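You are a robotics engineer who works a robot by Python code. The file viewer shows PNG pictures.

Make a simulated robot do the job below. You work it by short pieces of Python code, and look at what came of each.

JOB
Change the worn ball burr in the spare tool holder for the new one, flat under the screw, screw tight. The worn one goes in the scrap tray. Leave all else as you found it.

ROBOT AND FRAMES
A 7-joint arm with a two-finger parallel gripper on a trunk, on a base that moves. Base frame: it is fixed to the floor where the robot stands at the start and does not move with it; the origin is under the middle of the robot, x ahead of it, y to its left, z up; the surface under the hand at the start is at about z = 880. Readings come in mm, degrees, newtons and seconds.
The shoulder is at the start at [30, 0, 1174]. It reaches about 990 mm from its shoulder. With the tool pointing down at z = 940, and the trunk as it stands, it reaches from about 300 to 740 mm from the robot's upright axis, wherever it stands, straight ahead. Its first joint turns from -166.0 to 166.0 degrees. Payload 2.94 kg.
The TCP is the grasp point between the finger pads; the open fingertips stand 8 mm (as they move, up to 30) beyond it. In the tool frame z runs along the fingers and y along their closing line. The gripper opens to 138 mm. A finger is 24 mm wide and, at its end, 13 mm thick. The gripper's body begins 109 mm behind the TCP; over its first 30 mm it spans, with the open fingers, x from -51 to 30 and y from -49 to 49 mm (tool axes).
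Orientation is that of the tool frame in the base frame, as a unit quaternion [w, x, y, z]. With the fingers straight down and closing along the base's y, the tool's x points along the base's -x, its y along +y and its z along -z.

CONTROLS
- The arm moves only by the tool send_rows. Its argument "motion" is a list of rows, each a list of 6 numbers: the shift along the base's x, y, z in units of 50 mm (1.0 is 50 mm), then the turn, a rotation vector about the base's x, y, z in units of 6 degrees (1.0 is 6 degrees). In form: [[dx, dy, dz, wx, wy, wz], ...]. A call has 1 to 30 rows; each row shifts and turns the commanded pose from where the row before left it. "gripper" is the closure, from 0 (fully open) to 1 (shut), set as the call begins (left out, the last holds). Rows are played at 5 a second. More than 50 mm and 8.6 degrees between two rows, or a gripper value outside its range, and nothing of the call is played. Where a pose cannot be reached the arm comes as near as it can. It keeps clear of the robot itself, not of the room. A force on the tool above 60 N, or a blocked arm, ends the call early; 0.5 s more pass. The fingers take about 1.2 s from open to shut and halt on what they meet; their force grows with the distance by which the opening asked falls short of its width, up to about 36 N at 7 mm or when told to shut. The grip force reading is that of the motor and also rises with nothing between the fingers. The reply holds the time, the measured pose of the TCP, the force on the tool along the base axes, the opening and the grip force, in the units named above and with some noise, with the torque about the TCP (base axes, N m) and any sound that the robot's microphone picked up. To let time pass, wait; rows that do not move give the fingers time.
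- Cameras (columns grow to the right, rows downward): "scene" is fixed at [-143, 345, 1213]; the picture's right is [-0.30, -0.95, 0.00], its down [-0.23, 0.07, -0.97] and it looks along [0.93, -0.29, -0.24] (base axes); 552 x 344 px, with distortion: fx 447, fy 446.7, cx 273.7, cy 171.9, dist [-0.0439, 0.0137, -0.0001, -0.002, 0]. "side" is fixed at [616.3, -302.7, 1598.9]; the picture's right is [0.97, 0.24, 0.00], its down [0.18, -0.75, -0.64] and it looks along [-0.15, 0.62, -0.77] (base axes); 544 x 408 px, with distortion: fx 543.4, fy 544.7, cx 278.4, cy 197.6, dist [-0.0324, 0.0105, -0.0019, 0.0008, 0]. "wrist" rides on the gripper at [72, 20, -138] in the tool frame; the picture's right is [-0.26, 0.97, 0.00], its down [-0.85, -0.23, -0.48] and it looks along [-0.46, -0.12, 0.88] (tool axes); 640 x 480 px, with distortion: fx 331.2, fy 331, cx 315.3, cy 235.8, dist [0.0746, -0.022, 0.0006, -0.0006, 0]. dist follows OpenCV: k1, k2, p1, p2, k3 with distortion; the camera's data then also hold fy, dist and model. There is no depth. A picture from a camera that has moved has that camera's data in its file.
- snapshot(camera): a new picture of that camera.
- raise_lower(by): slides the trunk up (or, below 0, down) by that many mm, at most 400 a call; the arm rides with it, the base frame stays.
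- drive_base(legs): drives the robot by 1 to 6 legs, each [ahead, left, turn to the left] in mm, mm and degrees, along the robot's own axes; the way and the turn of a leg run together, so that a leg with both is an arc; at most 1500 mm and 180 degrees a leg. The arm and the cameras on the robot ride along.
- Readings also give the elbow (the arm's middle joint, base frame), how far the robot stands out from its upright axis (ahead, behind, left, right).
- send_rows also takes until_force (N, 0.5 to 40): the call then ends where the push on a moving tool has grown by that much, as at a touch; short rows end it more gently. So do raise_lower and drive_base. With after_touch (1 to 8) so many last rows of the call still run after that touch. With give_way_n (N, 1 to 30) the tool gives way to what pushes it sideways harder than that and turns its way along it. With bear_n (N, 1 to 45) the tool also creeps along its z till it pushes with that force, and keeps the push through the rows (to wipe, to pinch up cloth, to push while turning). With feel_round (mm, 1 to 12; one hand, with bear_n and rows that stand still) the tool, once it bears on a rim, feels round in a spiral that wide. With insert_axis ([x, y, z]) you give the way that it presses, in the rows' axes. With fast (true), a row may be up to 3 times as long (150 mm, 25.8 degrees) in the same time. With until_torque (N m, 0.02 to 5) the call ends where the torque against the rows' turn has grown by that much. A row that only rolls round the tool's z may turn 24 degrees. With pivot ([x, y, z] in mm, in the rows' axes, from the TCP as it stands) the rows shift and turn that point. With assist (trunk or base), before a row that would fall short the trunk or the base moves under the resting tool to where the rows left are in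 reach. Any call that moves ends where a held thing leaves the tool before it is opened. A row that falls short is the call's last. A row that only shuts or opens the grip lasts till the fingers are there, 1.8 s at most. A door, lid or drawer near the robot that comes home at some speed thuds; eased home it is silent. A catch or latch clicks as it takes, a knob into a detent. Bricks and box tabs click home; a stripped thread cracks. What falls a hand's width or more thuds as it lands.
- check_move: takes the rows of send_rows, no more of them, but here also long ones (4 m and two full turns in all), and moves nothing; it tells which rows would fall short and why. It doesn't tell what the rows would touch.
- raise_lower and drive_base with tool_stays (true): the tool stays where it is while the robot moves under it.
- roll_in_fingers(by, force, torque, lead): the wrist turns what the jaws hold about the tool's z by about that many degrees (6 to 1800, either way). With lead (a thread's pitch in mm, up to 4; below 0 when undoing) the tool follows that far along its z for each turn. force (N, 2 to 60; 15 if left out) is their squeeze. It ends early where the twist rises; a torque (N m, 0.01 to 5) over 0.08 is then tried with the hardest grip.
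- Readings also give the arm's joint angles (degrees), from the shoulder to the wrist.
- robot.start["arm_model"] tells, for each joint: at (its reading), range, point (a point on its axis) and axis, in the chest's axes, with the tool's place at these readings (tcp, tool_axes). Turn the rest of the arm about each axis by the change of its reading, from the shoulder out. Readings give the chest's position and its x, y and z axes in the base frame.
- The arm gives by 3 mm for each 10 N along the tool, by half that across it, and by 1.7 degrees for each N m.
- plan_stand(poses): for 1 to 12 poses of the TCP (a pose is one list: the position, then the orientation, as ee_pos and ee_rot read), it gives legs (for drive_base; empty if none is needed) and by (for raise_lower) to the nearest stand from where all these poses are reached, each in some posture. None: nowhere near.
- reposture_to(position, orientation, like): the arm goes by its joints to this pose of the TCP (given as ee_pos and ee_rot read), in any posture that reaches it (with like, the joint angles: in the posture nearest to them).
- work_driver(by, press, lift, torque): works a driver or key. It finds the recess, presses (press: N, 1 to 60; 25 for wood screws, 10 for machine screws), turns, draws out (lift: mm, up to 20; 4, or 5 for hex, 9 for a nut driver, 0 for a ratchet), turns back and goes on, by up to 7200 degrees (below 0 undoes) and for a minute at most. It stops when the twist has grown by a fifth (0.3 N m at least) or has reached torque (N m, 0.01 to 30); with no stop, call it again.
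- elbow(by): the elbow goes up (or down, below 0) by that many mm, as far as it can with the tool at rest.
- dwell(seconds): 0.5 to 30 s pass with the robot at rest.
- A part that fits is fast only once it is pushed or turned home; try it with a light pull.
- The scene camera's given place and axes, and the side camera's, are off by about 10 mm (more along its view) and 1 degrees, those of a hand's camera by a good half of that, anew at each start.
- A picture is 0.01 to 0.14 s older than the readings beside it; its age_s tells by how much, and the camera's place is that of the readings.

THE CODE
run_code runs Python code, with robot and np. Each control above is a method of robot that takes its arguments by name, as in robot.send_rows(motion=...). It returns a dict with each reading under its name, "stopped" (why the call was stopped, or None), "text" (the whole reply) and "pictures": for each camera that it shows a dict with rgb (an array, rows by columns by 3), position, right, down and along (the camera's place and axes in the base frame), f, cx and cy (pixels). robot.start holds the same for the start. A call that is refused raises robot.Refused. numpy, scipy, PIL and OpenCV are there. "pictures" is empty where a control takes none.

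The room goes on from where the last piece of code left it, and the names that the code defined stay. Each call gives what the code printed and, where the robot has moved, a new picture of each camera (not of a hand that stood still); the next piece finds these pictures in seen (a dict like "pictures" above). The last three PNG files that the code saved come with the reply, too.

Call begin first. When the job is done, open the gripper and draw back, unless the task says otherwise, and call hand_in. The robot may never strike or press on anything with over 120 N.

Request:
begin()

```text
The code runs in /workdir/runs/start0.
time: 0.0
ee_pos: [456.2, -116.4, 1089.8]
ee_rot: [0.0, 0.0, 1.0, -0.001]
wrist_force: [0.1, 0.0, 0.4]
ft_torque: [0.02, -0.02, 0.02]
opening: 138.1
gripper_force: 0.0
joint angles: [-5.0, 16.0, -23.5, 106.4, 7.3, 59.1, -21.5]
elbow: [160.6, -2.9, 1514.8]
trunk travel left (down, up): [-394.0, 59.0]
robot x, y, heading: [1.0, 0.9, -0.1]
stands out: [508.0, 283.0, 283.0, 283.0]
chest position: [0.5, 0.5, 1175.2]
chest axes: [[1.0, 0.0, 0.0], [0.0, 1.0, 0.0], [0.0, 0.0, 1.0]]
at 0 s; pictures: scene, wrist, side
```

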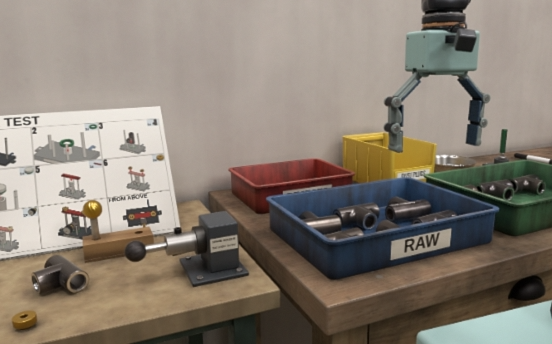

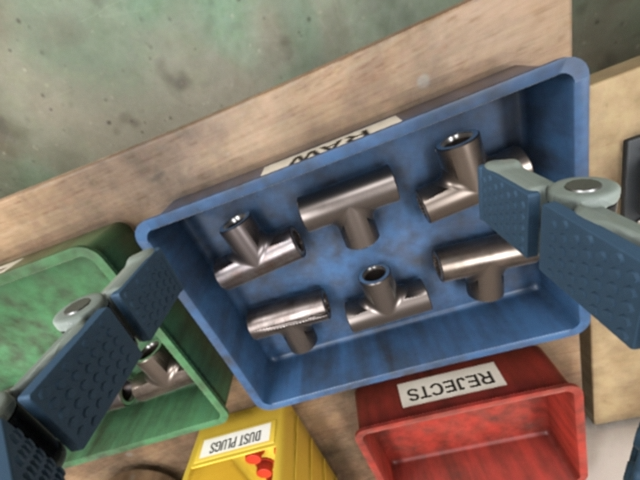

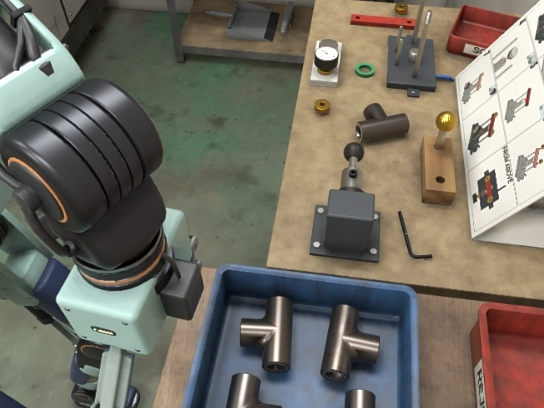

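```python
import cv2, json
from PIL import Image
print(robot.start.keys())
print(robot.start['text'])
print(robot.start['arm_model'])
P=robot.start['pictures']
for k,v in P.items():
    print(k,{a:b for a,b in v.items() if a!='rgb'})
def crop(pic,x0,y0,x1,y1,s,name):
    im=Image.fromarray(pic['rgb'][y0:y1,x0:x1]).resize((int((x1-x0)*s),int((y1-y0)*s)),Image.BICUBIC)
    im.save(name)
crop(P['scene'],0,150,280,344,4,'a.png')
crop(P['side'],280,80,500,290,5,'b.png')
crop(P['side'],280,0,544,140,4,'c.png')
```

```text
dict_keys(['stopped', 'text', 'time', 'ee_pos', 'ee_rot', 'wrist_force', 'ft_torque', 'opening', 'gripper_force', 'joint angles', 'elbow', 'trunk travel left (down, up)', 'robot x, y, heading', 'stands out', 'chest position', 'chest axes', 'pictures', 'arm_model'])
time: 0.0
ee_pos: [456.2, -116.4, 1089.8]
ee_rot: [0.0, 0.0, 1.0, -0.001]
wrist_force: [0.1, 0.0, 0.4]
ft_torque: [0.02, -0.02, 0.02]
opening: 138.1
gripper_force: 0.0
joint angles: [-5.0, 16.0, -23.5, 106.4, 7.3, 59.1, -21.5]
elbow: [160.6, -2.9, 1514.8]
trunk travel left (down, up): [-394.0, 59.0]
robot x, y, heading: [1.0, 0.9, -0.1]
stands out: [508.0, 283.0, 283.0, 283.0]
chest position: [0.5, 0.5, 1175.2]
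chest axes: [[1.0, 0.0, 0.0], [0.0, 1.0, 0.0], [0.0, 0.0, 1.0]]
{'at': [-4.96, 15.98, -23.49, 106.39, 7.34, 59.11, -21.5], 'range': [[-164.0, 164.0], [-84.0, 118.0], [-147.0, 147.0], [2.0, 147.0], [-164.0, 164.0], [-115.0, 115.0], [-172.0, 172.0]], 'point': [[30.0, 0.0, -140.0], [30.0, 0.0, 0.0], [59.6, 2.6, 103.8], [160.0, -2.4, 337.5], [267.2, -40.0, 309.1], [457.2, -114.8, 186.9], [457.2, -114.8, 116.9]], 'axis': [[0.0, 0.0, -1.0], [-0.0864, 0.9963, 0.0], [0.2742, 0.0238, 0.9614], [0.3025, 0.9468, -0.1097], [0.7984, -0.3146, -0.5134], [0.3666, 0.9304, 0.0], [0.0, -0.0001, -1.0]], 'slides': [False, False, False, False, False, False, False], 'tcp': [457.2, -114.9, -85.1], 'tool_axes': [[-1.0, 0.0001, 0.0], [0.0001, 1.0, -0.0001], [0.0, -0.0001, -1.0]]}
scene {'position': array([-143.,  345., 1213.]), 'right': array([-0.3026, -0.9531,  0.    ]), 'down': array([-0.2298,  0.073 , -0.9705]), 'along': array([ 0.925 , -0.2937, -0.2411]), 'f': 447.0, 'cx': 273.7, 'cy': 171.9, 'fy': 446.7, 'dist': array([-0.0439,  0.0137, -0.0001, -0.002 ,  0.    ]), 'model': 'radial', 'age_s': 0.025}
wrist {'position': array([ 384.9,  -95.5, 1227.3]), 'right': array([ 2.626e-01,  9.650e-01, -3.000e-04]), 'down': array([ 0.8489, -0.2308,  0.4755]), 'along': array([ 0.4587, -0.1252, -0.8798]), 'f': 331.2, 'cx': 315.3, 'cy': 235.8, 'fy': 331.0, 'dist': array([ 0.0746, -0.022 ,  0.0006, -0.0006,  0.    ]), 'model': 'radial', 'age_s': 0.043}
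side {'position': array([ 616.3, -302.7, 1598.9]), 'right': array([0.9708, 0.2399, 0.    ]), 'down': array([ 0.1842, -0.7455, -0.6405]), 'along': array([-0.1536,  0.6218, -0.768 ]), 'f': 543.4, 'cx': 278.4, 'cy': 197.6, 'fy': 544.7, 'dist': array([-0.0324,  0.0105, -0.0019,  0.0008,  0.    ]), 'model': 'radial', 'age_s': 0.032}
at 0 s; pictures: a.png, b.png, c.png
```

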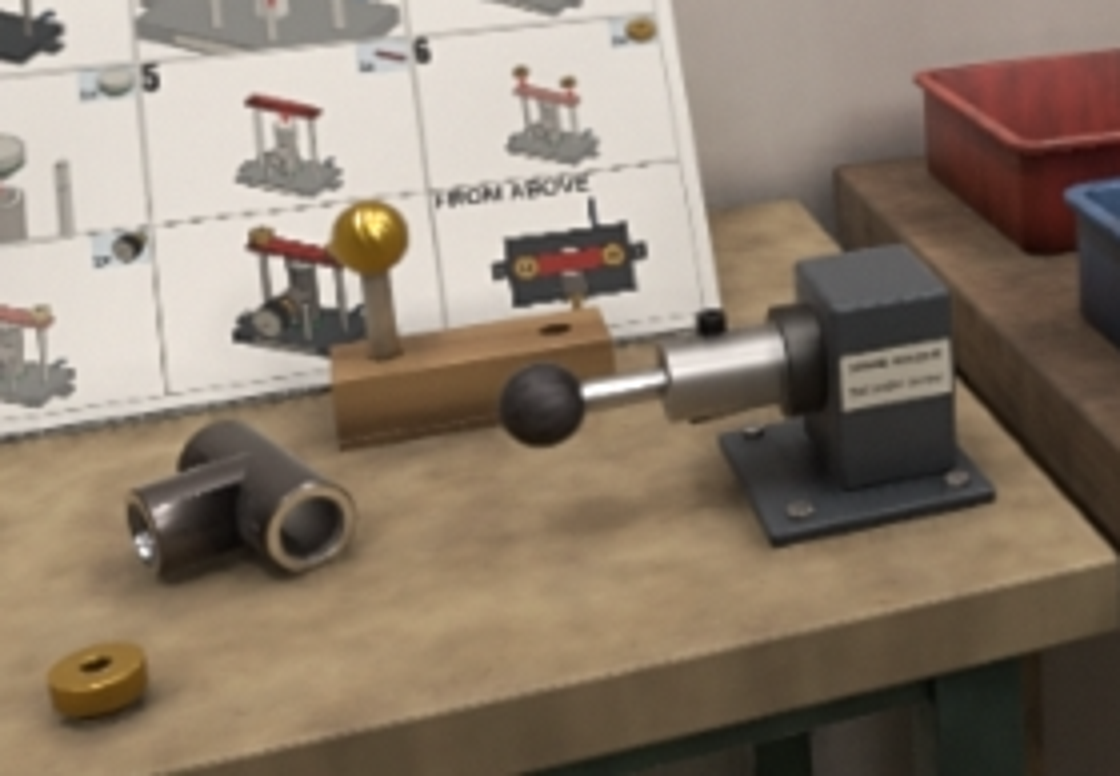

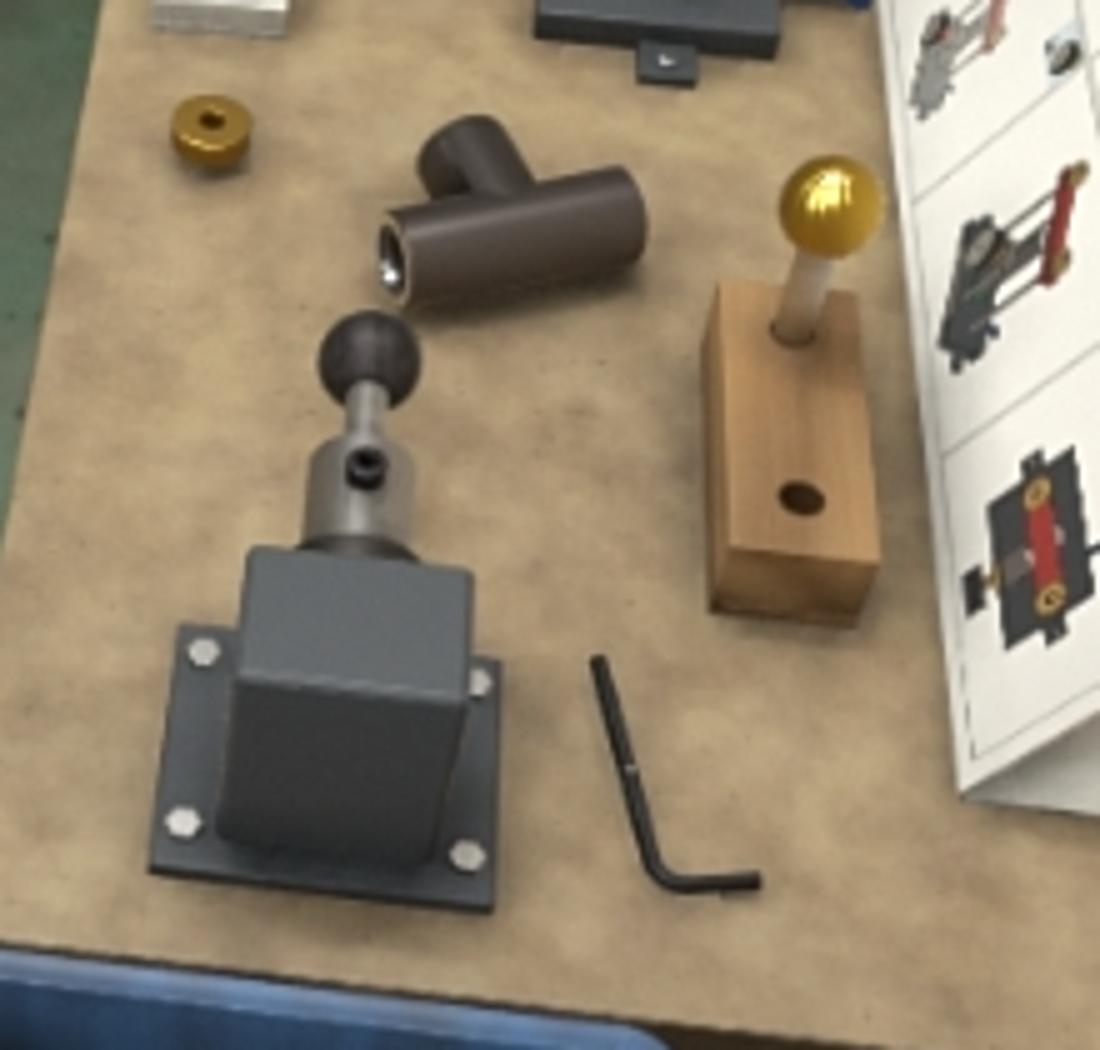

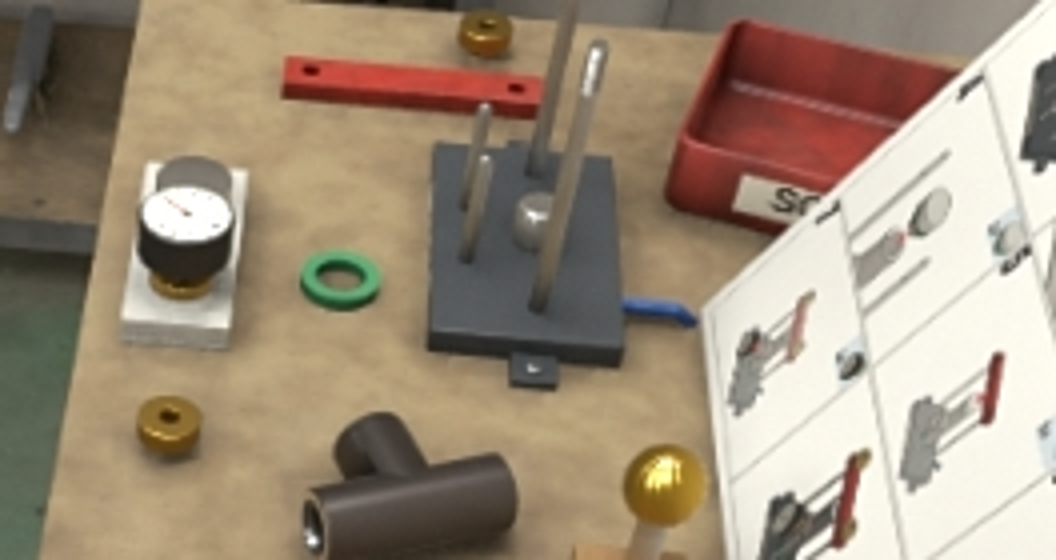

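```python
from scipy.spatial.transform import Rotation as Rot
def Kd(p):
    K=np.array([[p['f'],0,p['cx']],[0,p.get('fy',p['f']),p['cy']],[0,0,1.]])
    return K,np.array(p.get('dist',np.zeros(5)),float)
def Rc(p): return np.array([p['right'],p['down'],p['along']],float).T
def ray(p,u,v):
    K,d=Kd(p)
    n=cv2.undistortPointsIter(np.array([[[u,v]]],float),K,d,None,None,(3,50,1e-9))[0,0]
    r=Rc(p)@np.array([n[0],n[1],1.]); return np.array(p['position'],float),r/np.linalg.norm(r)
def proj(p,X):
    K,d=Kd(p); X=np.atleast_2d(np.array(X,float))
    Xc=(X-np.array(p['position']))@Rc(p)
    uv,_=cv2.projectPoints(Xc,np.zeros(3),np.zeros(3),K,d); return uv[:,0,:]
def onz(p,u,v,z):
    o,r=ray(p,u,v); return o+r*(z-o[2])/r[2]
def tri(obs):
    A=np.zeros((3,3));b=np.zeros(3);rs=[]
    for p,u,v in obs:
        o,r=ray(p,u,v);M=np.eye(3)-np.outer(r,r);A+=M;b+=M@o;rs.append((o,M))
    X=np.linalg.solve(A,b)
    return X,[round(float(np.linalg.norm(M@(X-o))),2) for o,M in rs]
np.set_printoptions(precision=2,suppress=True,linewidth=150)
S=P['scene'];D=P['side']
def a(x,y): return (S,x/4-0.375,150+y/4-0.375)
def b(x,y): return (D,280+x/5-0.4,80+y/5-0.4)
print('worn',tri([a(542,404),b(369,360)]))
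print('new',tri([a(369,238),b(831,205)]))
print('screw',tri([a(711,315),b(367,463)]))
print('hole',tri([a(556,329),b(801,497)]))
print('hole new',tri([a(386,352),b(794,332)]))
print('brass',tri([a(97,663),b(211,120)]))
print('bolt',tri([a(799,510),b(204,652)]))
print('bolt',tri([a(958,478),b(184,822)]))
print('plate corner',tri([a(775,543),b(178,627)]))
print('plate corner',tri([a(995,497),b(150,872)]))
```

```text
worn (array([579.78, 365.07, 917.87]), [12.47, 12.47])
new (array([726.33, 439.83, 952.59]), [14.5, 14.5])
screw (array([587.57, 293.36, 944.92]), [11.35, 11.35])
hole (array([733.18, 358.56, 893.24]), [13.64, 13.64])
hole new (array([726.53, 437.76, 893.86]), [14.14, 14.14])
brass (array([496.26, 522.06, 876.19]), [14.14, 14.14])
bolt (array([543.67, 265.5 , 870.11]), [10.4, 10.4])
bolt (array([550.62, 195.82, 870.3 ]), [9.76, 9.76])
plate corner (array([531.89, 278.14, 863.64]), [11.4, 11.4])
plate corner (array([543.25, 180.78, 861.94]), [8.91, 8.91])
at 0 s; pictures: none, as the robot has not moved
```

```python
last=robot.start
def Rq(q): return Rot.from_quat([q[1],q[2],q[3],q[0]])
def qR(R):
    q=R.as_quat(); return [float(q[3]),float(q[0]),float(q[1]),float(q[2])]
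def pose(r=None):
    r=r or last
    return np.array(r['ee_pos'],float),Rq(r['ee_rot'])
def brief(r):
    print('t',r['time'],'pos',r['ee_pos'],'rot',r['ee_rot'],'F',r['wrist_force'],'T',r['ft_torque'],'open',r['opening'],'gf',r['gripper_force'],'stop',r['stopped'])
    print('   J',r['joint angles'])
def mkrows(p0,R0,p1,R1,step=30,astep=6):
    d=np.array(p1,float)-p0; w=(R1*R0.inv()).as_rotvec(degrees=True)
    n=max(1,int(np.ceil(max(np.linalg.norm(d)/step,np.linalg.norm(w)/astep))))
    return [list(map(float,np.r_[d/n/50,w/n/6]))]*n
def send(rows,quiet=False,**kw):
    global last
    for i in range(0,len(rows),30):
        last=robot.send_rows(motion=rows[i:i+30],**kw)
        if last['stopped']: break
    if not quiet: brief(last)
    return last
def go(p1=None,R1=None,step=30,astep=6,quiet=False,**kw):
    p0,R0=pose()
    if p1 is None:p1=p0
    if R1 is None:R1=R0
    return send(mkrows(p0,R0,p1,R1,step,astep),quiet=quiet,**kw)
def chk(p1,R1,step=30,astep=6):
    p0,R0=pose(); rows=mkrows(p0,R0,p1,R1,step,astep)
    if len(rows)>30:
        k=len(rows)/30; rows=[[x*k for x in rows[0]]]*30
    r=robot.check_move(motion=rows); print(r['text']); return r
RD=Rq([0,0,1,0])
def down(yaw): return Rot.from_euler('z',yaw,degrees=True)*RD
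chk([540,270,1100],RD)
r=go([540,270,1100],RD)
print(r['text'])
```

```text
every row is in reach
t 3.3 pos [541.8, 270.9, 1098.3] rot [-0.001, -0.001, 1.0, -0.002] F [0.0, -0.6, -0.4] T [-0.01, -0.01, -0.01] open 138.1 gf 0.0 stop None
   J [-34.2, 35.9, -10.0, 72.6, 6.0, 72.1, 24.2]
time: 3.3
ee_pos: [541.8, 270.9, 1098.3]
ee_rot: [-0.001, -0.001, 1.0, -0.002]
wrist_force: [0.0, -0.6, -0.4]
ft_torque: [-0.01, -0.01, -0.01]
opening: 138.1
gripper_force: 0.0
joint angles: [-34.2, 35.9, -10.0, 72.6, 6.0, 72.1, 24.2]
elbow: [231.8, 127.8, 1446.8]
joints allow a turn about the tool's z of: [170.0, -220.0]
trunk travel left (down, up): [-394.0, 59.0]
robot x, y, heading: [1.0, 0.9, -0.1]
stands out: [593.0, 283.0, 365.0, 283.0]
chest position: [0.4, 0.3, 1175.2]
chest axes: [[1.0, 0.0, 0.0001], [0.0, 1.0, 0.0002], [-0.0001, -0.0002, 1.0]]
at 3 s; pictures: scene, wrist, side
```

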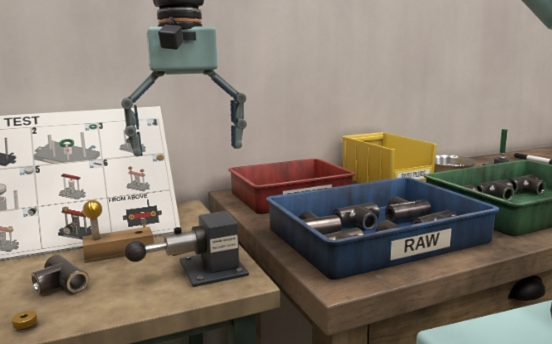

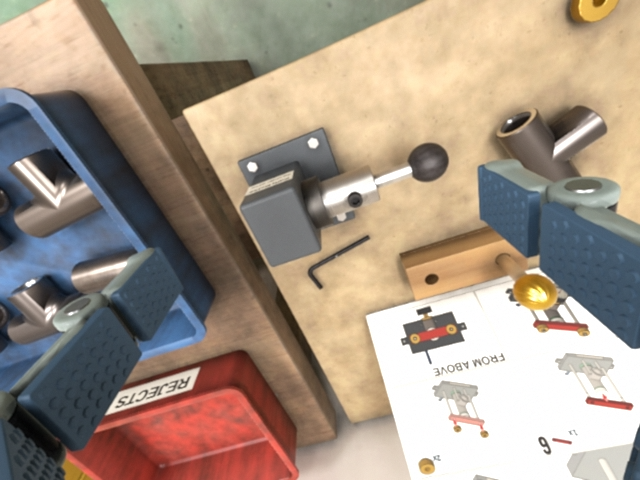

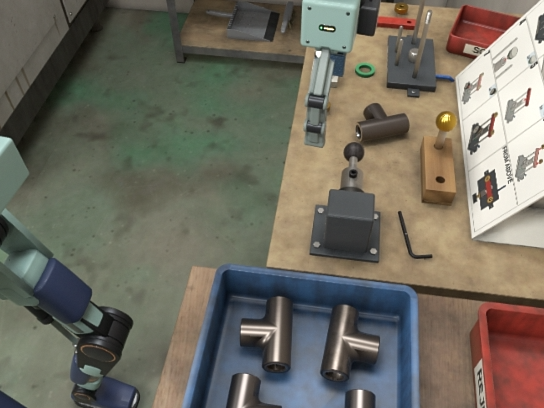

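```python
views=[]
def keep(pics=None,r=None,name=None):
    r=r or last
    pics=pics or r['pictures']
    p=dict(pics['wrist']); p['ee_pos']=np.array(r['ee_pos'],float); p['ee_rot']=list(r['ee_rot']); p['name']=name
    views.append(p); return len(views)-1
print(last['pictures'].keys(), seen.keys())
keep(P,robot.start); keep(seen)
W0,W1=views
print('main table edge',onz(W0,0,198,880),onz(W0,465,0,880))
print('bench corner',onz(W1,184,109,860),onz(W1,450,0,860),onz(W1,350,421,860))
print('main',onz(W1,95,0,880))
for n,(u,v,z) in dict(screw=(355,200,945),ball=(428,162,918),keytip=(368,238,862),keybend=(311,270,862),keyend=(321,286,862),hole=(431,279,893),new=(535,291,952),boardcorner=(366,315,860)).items():
    print(n,onz(W1,u,v,z), onz(D,*{'screw':b(367,463),'ball':b(369,360),'keytip':b(598,657),'keybend':b(662,882),'keyend':b(760,881),'hole':b(801,497),'new':b(831,205),'boardcorner':b(960,795)}[n][1:],z))
print('scrap',onz(D,470,52,870),onz(D,465,8,900))
print('side bench edge',onz(D,268,265,860),onz(D,315,0,860))
crop(W1,220,100,480,320,4,'a.png')
```

```text
dict_keys([]) dict_keys(['scene', 'wrist', 'side'])
main table edge [ 432.38 -459.4   880.  ] [382.13  35.11 880.  ]
bench corner [480.88 143.95 860.  ] [460.91 418.74 860.  ] [1042.54  198.09  860.  ]
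main [383.15 119.19 880.  ]
screw [591.84 295.49 945.  ] [590.71 308.09 945.  ]
ball [583.51 371.34 918.  ] [582.78 381.95 918.  ]
keytip [682.89 301.81 862.  ] [679.3  314.73 862.  ]
keybend [711.43 217.95 862.  ] [709.1 226.2 862. ]
keyend [740.83 224.19 862.  ] [740.1  234.16 862.  ]
hole [742.96 365.26 893.  ] [738.38 377.08 893.  ]
new [737.22 452.59 952.  ] [730.98 462.62 952.  ]
boardcorner [810.1 274.2 860. ] [803.39 286.28 860.  ]
scrap [788.26 805.54 870.  ] [766.56 936.87 900.  ]
side bench edge [486.03 154.96 860.  ] [402.16 952.29 860.  ]
at 3 s; pictures: a.png
```

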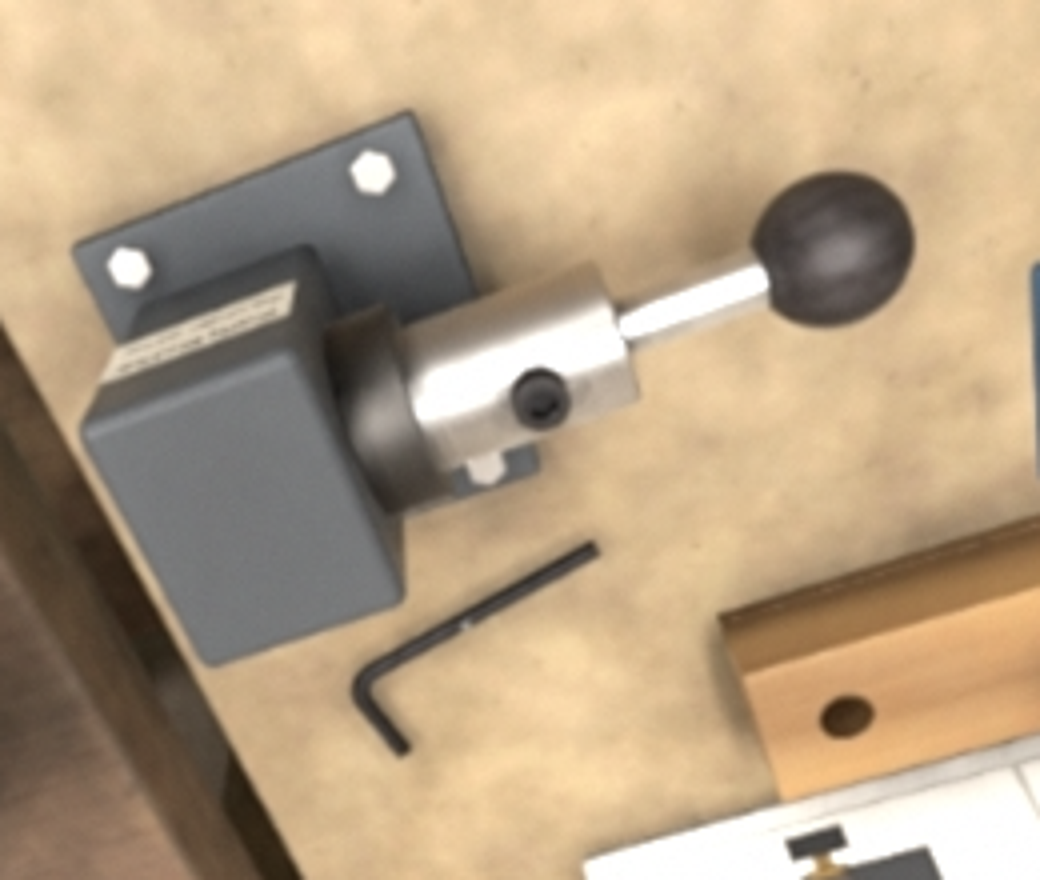

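```python
go([450,0,1130],RD)
last=robot.drive_base(legs=[[0,330,0],[90,0,0]]); print(last['text'])
```

```text
t 5.8 pos [448.6, 0.1, 1133.3] rot [0.003, -0.001, 1.0, 0.003] F [-0.8, 0.6, 0.2] T [-0.01, 0.04, 0.0] open 138.1 gf 0.1 stop None
   J [-17.2, 8.9, -19.2, 107.1, 3.7, 64.2, -3.3]
time: 10.1
ee_pos: [542.2, 319.5, 1133.4]
ee_rot: [0.001, -0.001, 1.0, 0.002]
wrist_force: [-0.7, 0.1, -0.4]
ft_torque: [0.03, 0.0, -0.01]
opening: 138.1
gripper_force: 0.0
joint angles: [-17.3, 9.0, -19.2, 107.1, 3.5, 64.3, -3.2]
elbow: [208.7, 331.0, 1526.5]
trunk travel left (down, up): [-394.0, 59.0]
robot x, y, heading: [92.1, 314.1, 0.2]
stands out: [499.0, 283.0, 283.0, 283.0]
chest position: [91.6, 318.5, 1174.6]
chest axes: [[1.0, 0.0015, -0.0003], [-0.0015, 1.0, 0.0], [0.0003, 0.0, 1.0]]
at 10 s; pictures: scene, wrist, side
```

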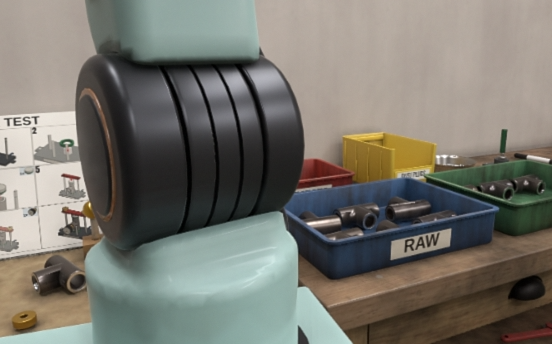

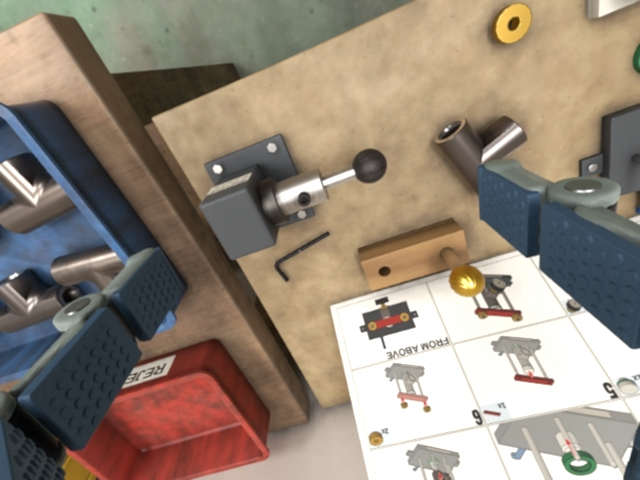

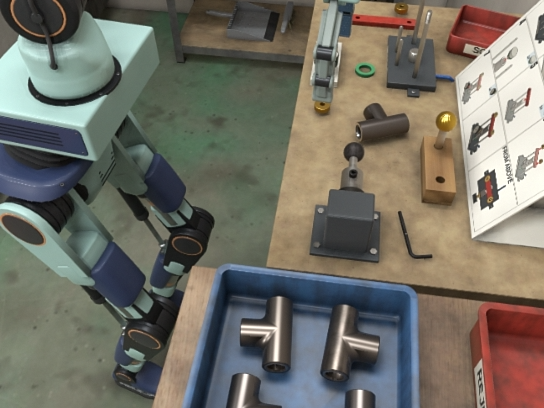

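```python
def snap(name=None,cam='wrist'):
    global last
    r=robot.snapshot(camera=cam)
    if cam=='wrist':
        if 'ee_pos' in r: last=r
        i=keep(r['pictures'],last,name); return i
    return r['pictures'][cam]
views.clear()
import time
def tilt(R,axis,deg): return Rot.from_rotvec(np.array(axis,float)/np.linalg.norm(axis)*deg,degrees=True)*R
L=[([560,300,1030],down(0)),([640,330,1030],down(0)),([640,260,1030],down(50)),([630,260,1030],down(100)),([660,300,1040],down(140))]
for p,R in L:
    go(p,R,quiet=True); i=snap(); brief(last)
print(last['text'])
def sheet(idx,name,cols=3,s=0.6):
    ims=[cv2.resize(views[i]['rgb'],None,fx=s,fy=s,interpolation=cv2.INTER_AREA) for i in idx]
    while len(ims)%cols: ims.append(np.zeros_like(ims[0]))
    Image.fromarray(np.vstack([np.hstack(ims[i:i+cols]) for i in range(0,len(ims),cols)])).save(name)
sheet(range(len(views)),'a.png',3,0.8)
```

```text
t 11.4 pos [556.7, 297.5, 1030.5] rot [0.001, -0.001, 1.0, 0.002] F [0.5, 0.5, 0.5] T [-0.04, 0.0, 0.01] open 138.1 gf 0.1 stop None
   J [-12.7, 19.5, -18.4, 112.3, 8.3, 49.4, -10.1]
t 12.5 pos [641.9, 332.8, 1031.0] rot [-0.001, 0.0, 1.0, -0.003] F [-1.1, -0.7, 0.2] T [0.01, -0.01, 0.0] open 138.1 gf 0.1 stop None
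   J [-13.8, 31.2, -16.3, 93.4, 9.6, 57.0, -5.5]
t 14.8 pos [639.5, 259.3, 1028.4] rot [0.001, -0.423, 0.906, -0.002] F [0.6, 0.4, 0.1] T [-0.04, 0.0, 0.0] open 138.1 gf 0.0 stop None
   J [2.3, 30.3, -5.5, 93.9, 3.3, 55.8, -58.9]
t 17.1 pos [629.7, 259.4, 1030.0] rot [0.001, 0.764, -0.645, 0.0] F [-0.9, 0.5, -0.7] T [0.02, -0.01, 0.0] open 138.1 gf 0.0 stop None
   J [9.8, 28.9, 4.3, 95.8, -2.7, 55.4, -104.1]
t 18.9 pos [660.6, 302.0, 1038.6] rot [-0.001, 0.941, -0.339, -0.005] F [-0.2, -0.6, 0.4] T [0.01, 0.0, -0.02] open 138.1 gf 0.0 stop None
   J [11.9, 33.1, 14.2, 88.3, -8.7, 60.2, -135.8]
time: 18.9
ee_pos: [660.6, 302.0, 1038.6]
ee_rot: [-0.001, 0.941, -0.339, -0.005]
wrist_force: [-0.2, -0.6, 0.4]
ft_torque: [0.01, 0.0, -0.02]
opening: 138.1
gripper_force: 0.0
joint angles: [11.9, 33.1, 14.2, 88.3, -8.7, 60.2, -135.8]
elbow: [344.3, 280.1, 1457.2]
joints allow a turn about the tool's z of: [350.0, -70.0]
trunk travel left (down, up): [-394.0, 59.0]
robot x, y, heading: [92.6, 314.1, 0.2]
stands out: [633.0, 283.0, 283.0, 283.0]
chest position: [91.9, 318.4, 1174.9]
chest axes: [[1.0, 0.0015, 0.0], [-0.0015, 1.0, 0.0], [0.0, 0.0, 1.0]]
at 19 s; pictures: scene, wrist, side, a.png
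```

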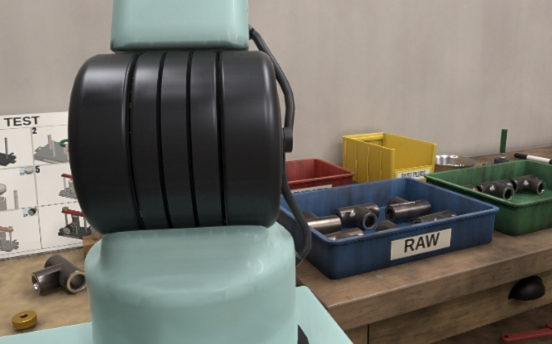

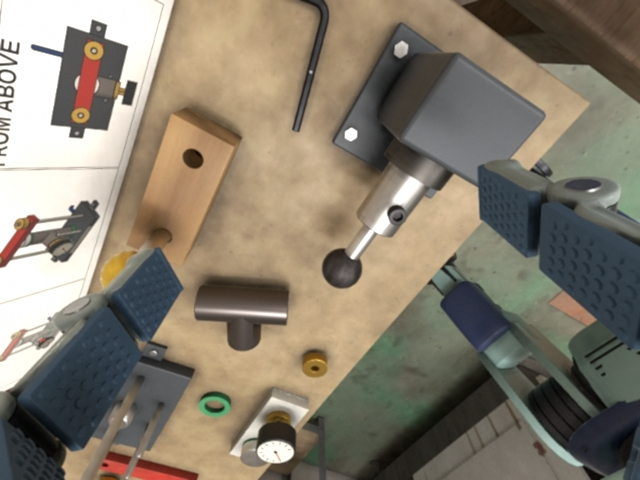

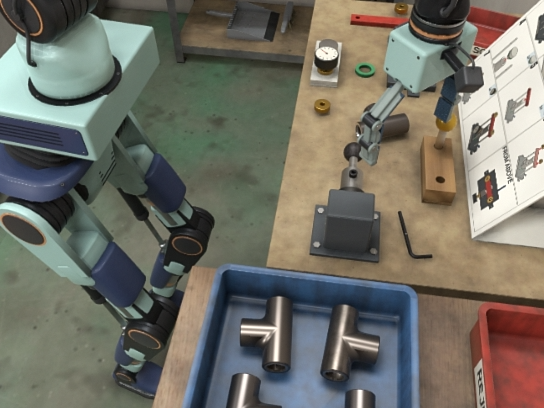

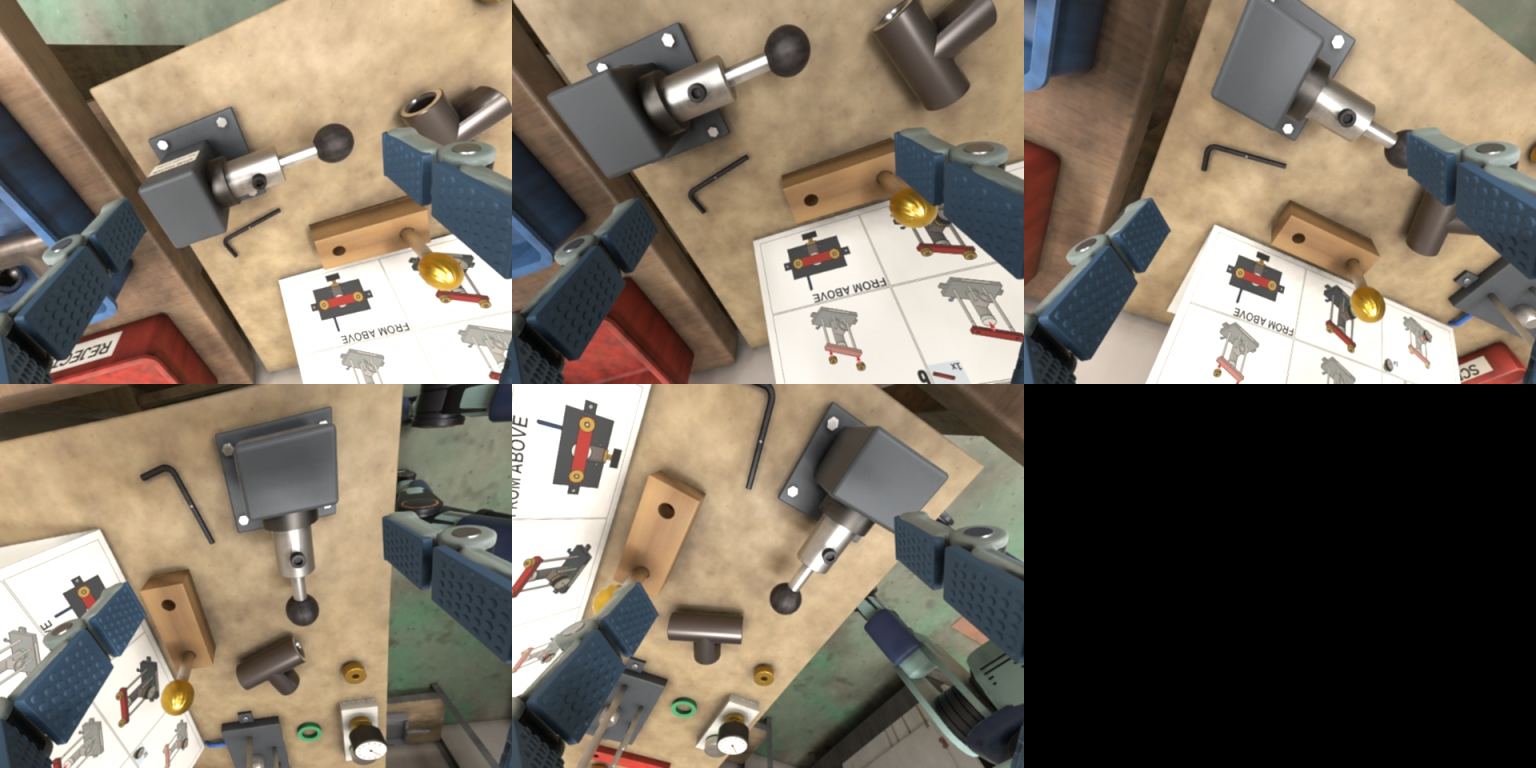

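```python
L=[([600,300,1040],down(60)),([600,330,1030],down(-40)),([620,340,1030],down(-90)),([660,330,1030],down(-140)),
   ([620,320,1040],tilt(down(-90),[1,0,0],-25)),([600,300,1030],tilt(down(0),[0,1,0],-25)),([610,300,1020],tilt(down(0),[0,1,0],20)),([600,300,1020],tilt(down(0),[1,0,0],25))]
sides=[]
for p,R in L:
    go(p,R,quiet=True); i=snap(); brief(last); sides.append((snap(cam='side'),pose()))
sheet(range(5,len(views)),'a.png',3,0.8)
Image.fromarray(np.vstack([np.hstack([s[0]['rgb'][0:260,240:544] for s in sides[k:k+4]]) for k in (0,4)])).resize((304*4*3//2,780),Image.BICUBIC).save('b.png')
```

```text
t 22.5 pos [599.2, 298.3, 1041.6] rot [-0.004, -0.499, 0.867, 0.002] F [0.3, 0.0, -0.7] T [0.04, -0.01, 0.06] open 138.1 gf 0.2 stop None
   J [-0.6, 23.8, -3.6, 101.9, 1.7, 54.8, -63.6]
t 26.4 pos [600.9, 331.1, 1027.2] rot [-0.004, 0.343, 0.939, 0.0] F [-0.1, -0.4, 0.2] T [0.04, 0.02, -0.05] open 138.1 gf 0.1 stop None
   J [-18.9, 26.3, -22.0, 102.9, 12.0, 53.4, 32.0]
t 28.5 pos [619.1, 342.4, 1031.7] rot [0.003, 0.708, 0.707, -0.002] F [0.3, 0.1, -0.8] T [-0.07, -0.03, -0.02] open 138.1 gf 0.1 stop None
   J [-28.7, 30.7, -34.2, 98.8, 19.5, 56.5, 77.6]
t 30.7 pos [659.7, 326.6, 1029.2] rot [0.0, 0.939, 0.343, 0.0] F [0.3, 0.1, 0.7] T [-0.02, -0.03, 0.0] open 138.1 gf 0.0 stop None
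   J [-30.1, 39.6, -43.1, 89.6, 29.3, 62.6, 119.7]
t 33.4 pos [617.7, 318.5, 1040.3] rot [0.152, 0.689, 0.692, -0.153] F [0.0, 0.2, 1.2] T [-0.05, -0.02, 0.02] open 138.1 gf 0.1 stop None
   J [-44.7, 37.2, -43.9, 96.7, 0.2, 57.8, 96.3]
t 37.5 pos [600.9, 302.2, 1030.4] rot [0.216, 0.003, 0.976, -0.001] F [-0.1, -0.1, -0.4] T [-0.01, -0.01, 0.01] open 138.1 gf 0.2 stop None
   J [-1.4, 12.2, -4.2, 126.9, 6.3, 16.1, -7.8]
t 39.6 pos [610.2, 299.6, 1018.9] rot [-0.175, -0.002, 0.985, 0.0] F [-0.6, 0.1, 0.4] T [0.01, -0.04, -0.01] open 138.1 gf 0.1 stop None
   J [-1.7, 41.3, -5.6, 79.3, 2.7, 79.8, -4.3]
t 41.3 pos [600.2, 300.7, 1022.2] rot [0.004, 0.002, 0.976, 0.216] F [-0.8, 0.2, 1.3] T [0.02, -0.02, 0.01] open 138.1 gf 0.1 stop None
   J [18.2, 29.3, 3.3, 101.6, 26.7, 58.5, -30.8]
at 41 s; pictures: scene, wrist, side, a.png, b.png
```

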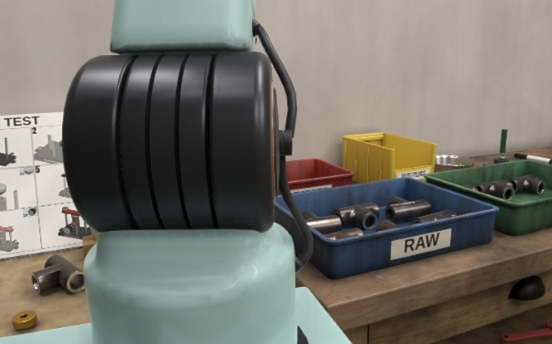

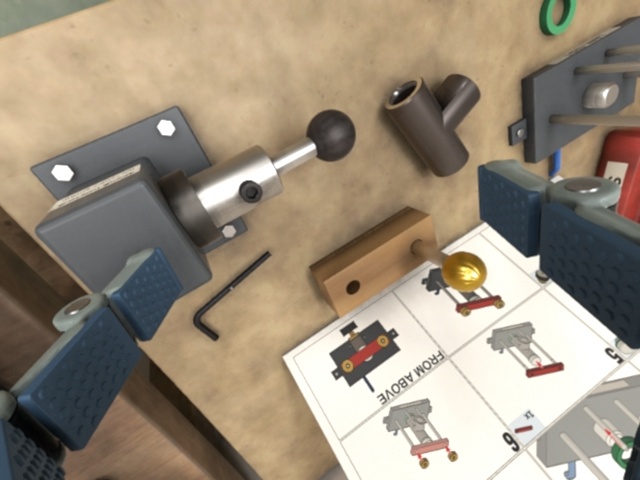

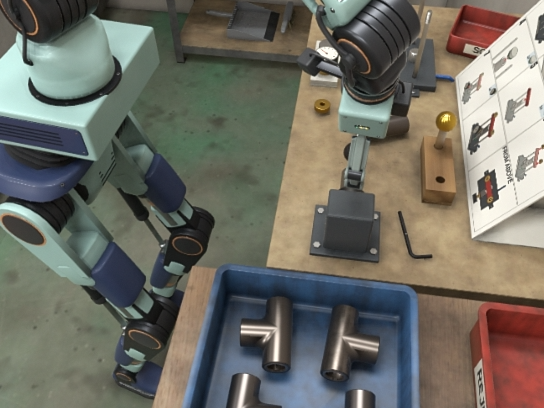

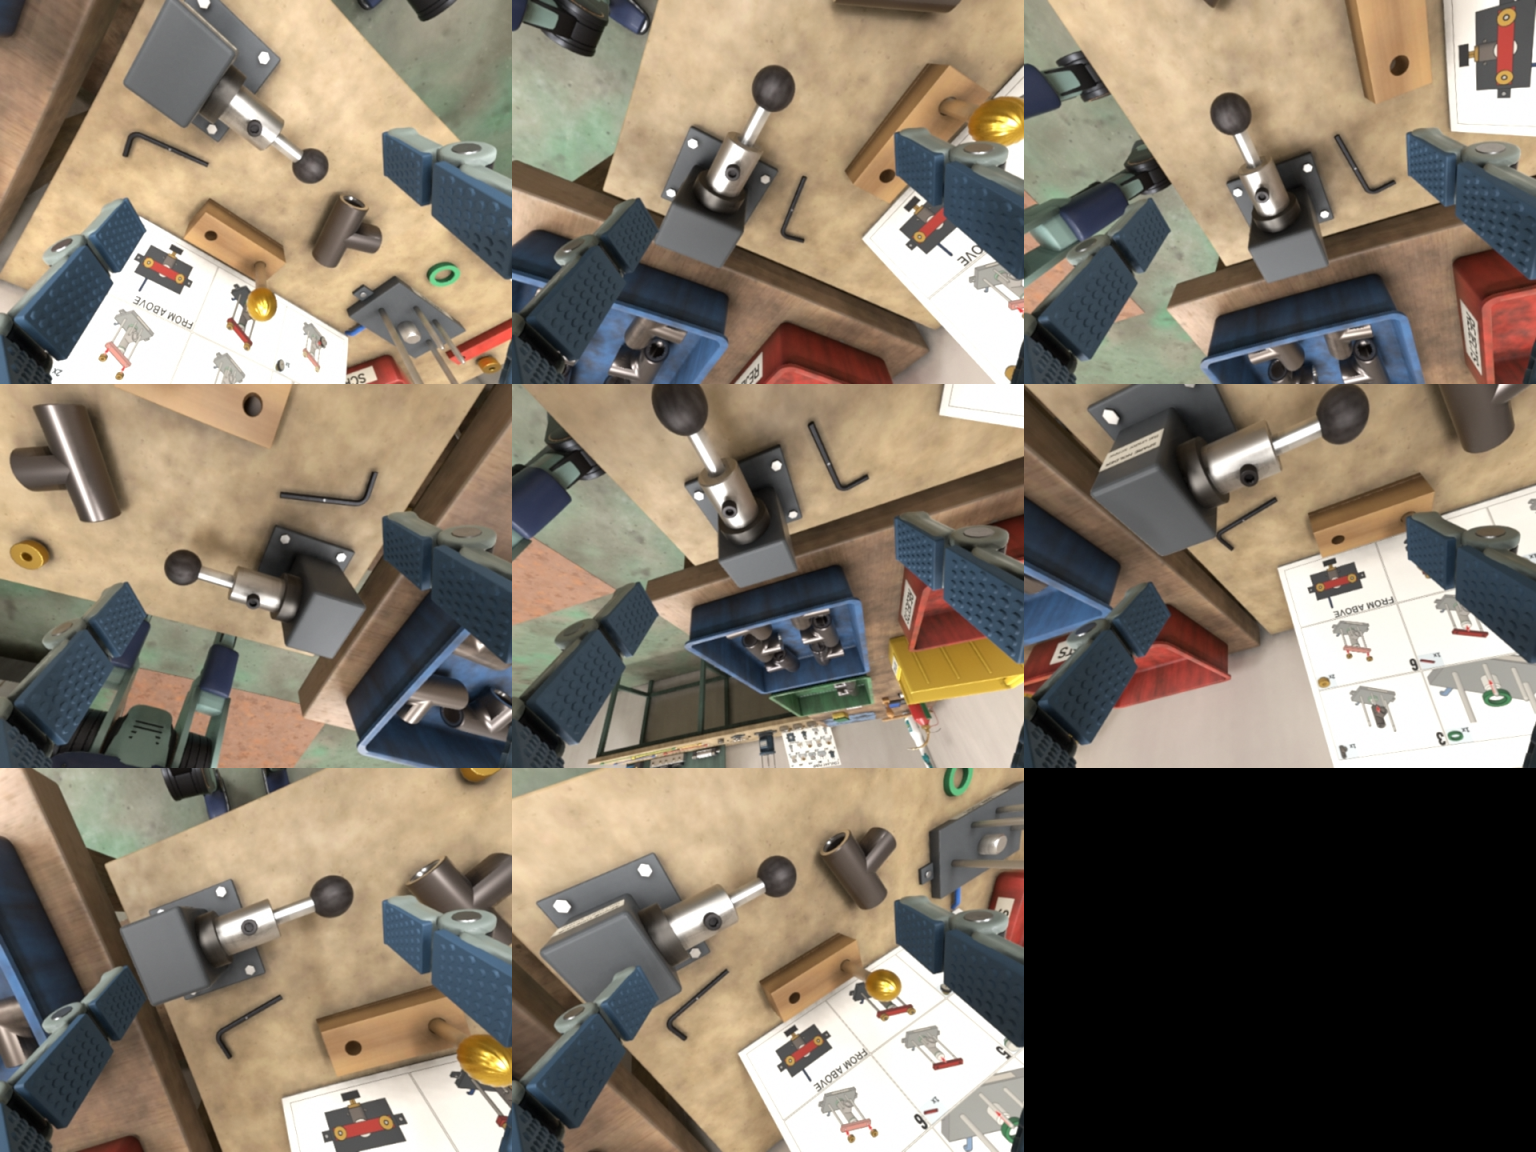

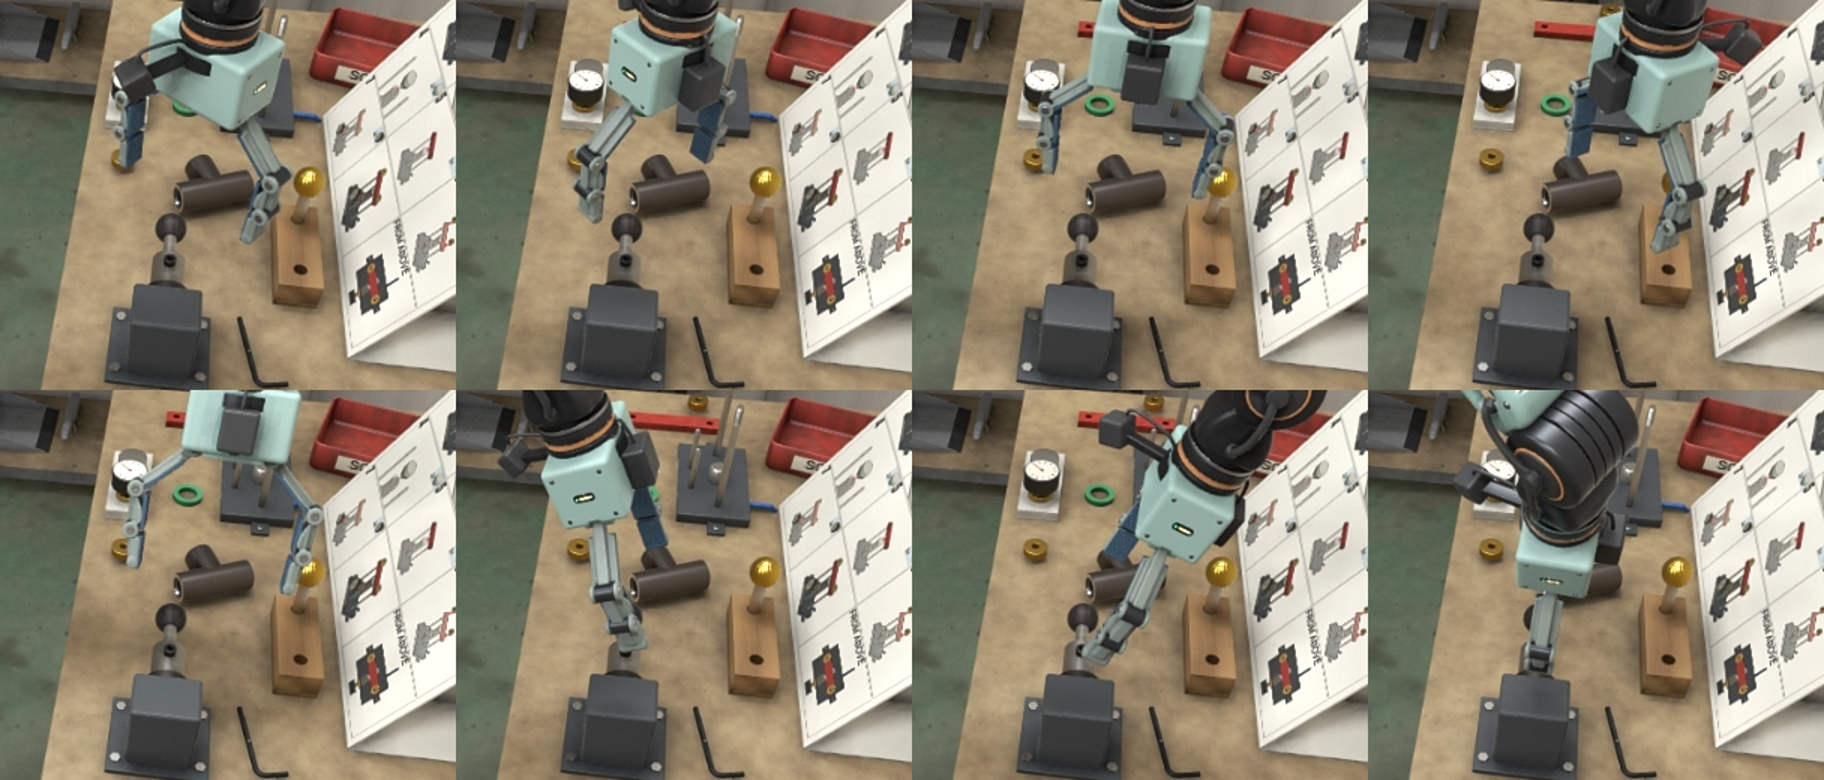

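```python
from scipy.optimize import least_squares
from scipy.sparse import lil_matrix
fmask=np.full((480,640),255,np.uint8)
cv2.fillPoly(fmask,[np.array([[0,380],[45,310],[100,280],[135,240],[170,245],[192,290],[150,350],[75,460],[70,480],[0,480]]),np.array([[470,155],[525,152],[560,172],[630,175],[640,200],[640,480],[615,480],[625,360],[530,270],[472,225]])],0)
sift=cv2.SIFT_create(nfeatures=2500,contrastThreshold=0.012)
def feats(v):
    g=cv2.cvtColor(v['rgb'],cv2.COLOR_RGB2GRAY)
    k,d=sift.detectAndCompute(g,fmask)
    return np.array([x.pt for x in k])-0.25,d
F=[feats(v) for v in views]
print([len(f[0]) for f in F])
def rays(p,uv):
    K,d=Kd(p); n=cv2.undistortPointsIter(uv.reshape(-1,1,2).astype(float),K,d,None,None,(3,50,1e-9))[:,0]
    r=np.c_[n,np.ones(len(n))]@Rc(p).T; return r/np.linalg.norm(r,axis=1,keepdims=True)
bf=cv2.BFMatcher()
pairs=[]
for i in range(len(views)):
  for j in range(i+1,len(views)):
    m=bf.knnMatch(F[i][1],F[j][1],k=2)
    m=[(x.queryIdx,x.trainIdx) for x,y in m if x.distance<0.72*y.distance]
    if not m: continue
    m=np.array(m); ri=rays(views[i],F[i][0][m[:,0]]); rj=rays(views[j],F[j][0][m[:,1]])
    oi,oj=views[i]['position'],views[j]['position']
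    for k in range(len(m)):
        A=np.c_[ri[k],-rj[k]]; t,*_=np.linalg.lstsq(A,oj-oi,rcond=None)
        Xa,Xb=oi+t[0]*ri[k],oj+t[1]*rj[k]
        if 100<t[0]<700 and 100<t[1]<700 and np.linalg.norm(Xa-Xb)<14 and 820<Xa[2]<1150: pairs.append((i,m[k,0],j,m[k,1]))
par={}
def find(x):
    while par.setdefault(x,x)!=x: x=par[x]
    return x
for i,a_,j,b_ in pairs: par[find((i,a_))]=find((j,b_))
tr={}
for x in list(par): tr.setdefault(find(x),[]).append(x)
tracks=[t for t in tr.values() if len(t)>=3 and len({x[0] for x in t})==len(t)]
print(len(pairs),len(tracks),np.bincount([x[0] for t in tracks for x in t]))
# nominal mount
for v in views[:4]:
    R=Rq(v['ee_rot']); print(R.inv().apply(v['position']-v['ee_pos']),(R.inv()*Rot.from_matrix(Rc(v))).as_rotvec(degrees=True))
```

```text
[1098, 1075, 1044, 1166, 1207, 1224, 1048, 1164, 995, 1481, 998, 924, 1177]
4765 487 [205 215 241 134 105 219 167 106  57  48 152 143 240]
[  72.09   19.19 -136.17] [-19.99 -25.96 102.8 ]
[  73.67   19.98 -136.28] [-19.97 -25.93 102.72]
[  71.43   21.47 -137.11] [-20.09 -25.98 102.66]
[  70.72   20.83 -137.28] [-19.86 -25.84 102.76]
at 41 s; pictures: none, as the robot has not moved
```

```python
for k in range(5):
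    r=robot.snapshot(camera='wrist'); print(r.keys() if k==0 else '', r['text'].replace('\n',' | ')[:200], r['pictures']['wrist']['position'], r['pictures']['wrist']['along'])
for k in range(5):
    r=robot.dwell(seconds=0.5); brief(r)
print(r['text'])
```

```text
dict_keys(['stopped', 'text', 'taken', 'pictures']) taken [ 526.4  261.  1153.9] [ 0.47  0.25 -0.85]
 taken [ 526.4  261.  1153.9] [ 0.47  0.25 -0.85]
 taken [ 526.4  261.  1153.9] [ 0.47  0.25 -0.85]
 taken [ 526.4  261.  1153.9] [ 0.47  0.25 -0.85]
 taken [ 526.4  261.  1153.9] [ 0.47  0.25 -0.85]
t 41.8 pos [600.3, 299.4, 1020.5] rot [0.003, 0.004, 0.977, 0.215] F [0.3, 0.4, 0.5] T [0.0, 0.03, -0.01] open 138.1 gf 0.1 stop None
   J [18.1, 29.4, 3.3, 101.5, 26.6, 58.5, -30.7]
t 42.3 pos [600.3, 299.4, 1020.5] rot [0.003, 0.004, 0.977, 0.215] F [-0.8, -0.5, -0.6] T [0.07, -0.02, 0.0] open 138.1 gf 0.1 stop None
   J [18.1, 29.4, 3.3, 101.5, 26.6, 58.5, -30.7]
t 42.8 pos [600.3, 299.4, 1020.5] rot [0.003, 0.004, 0.977, 0.215] F [0.2, -0.4, 0.6] T [-0.02, 0.0, 0.02] open 138.1 gf 0.1 stop None
   J [18.1, 29.4, 3.3, 101.5, 26.6, 58.5, -30.7]
t 43.3 pos [600.3, 299.4, 1020.5] rot [0.003, 0.004, 0.977, 0.215] F [0.5, 0.0, 0.3] T [0.01, 0.01, -0.01] open 138.1 gf 0.0 stop None
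   J [18.1, 29.4, 3.3, 101.5, 26.6, 58.5, -30.7]
t 43.8 pos [600.3, 299.4, 1020.5] rot [0.003, 0.004, 0.977, 0.215] F [0.3, 0.2, -0.8] T [0.02, 0.0, 0.03] open 138.1 gf 0.2 stop None
   J [18.1, 29.4, 3.3, 101.5, 26.6, 58.5, -30.7]
time: 43.8
ee_pos: [600.3, 299.4, 1020.5]
ee_rot: [0.003, 0.004, 0.977, 0.215]
wrist_force: [0.3, 0.2, -0.8]
mean force: [0.52, -0.14, -0.21]
ft_torque: [0.02, 0.0, 0.03]
opening: 138.1
gripper_force: 0.2
joint angles: [18.1, 29.4, 3.3, 101.5, 26.6, 58.5, -30.7]
elbow: [320.4, 255.0, 1470.7]
trunk travel left (down, up): [-394.0, 59.0]
robot x, y, heading: [92.6, 314.0, 0.2]
stands out: [558.0, 283.0, 283.0, 283.0]
chest position: [91.9, 318.4, 1174.3]
chest axes: [[1.0, 0.0015, 0.0], [-0.0015, 1.0, 0.0], [0.0, 0.0, 1.0]]
at 44 s; pictures: scene, wrist, side
```

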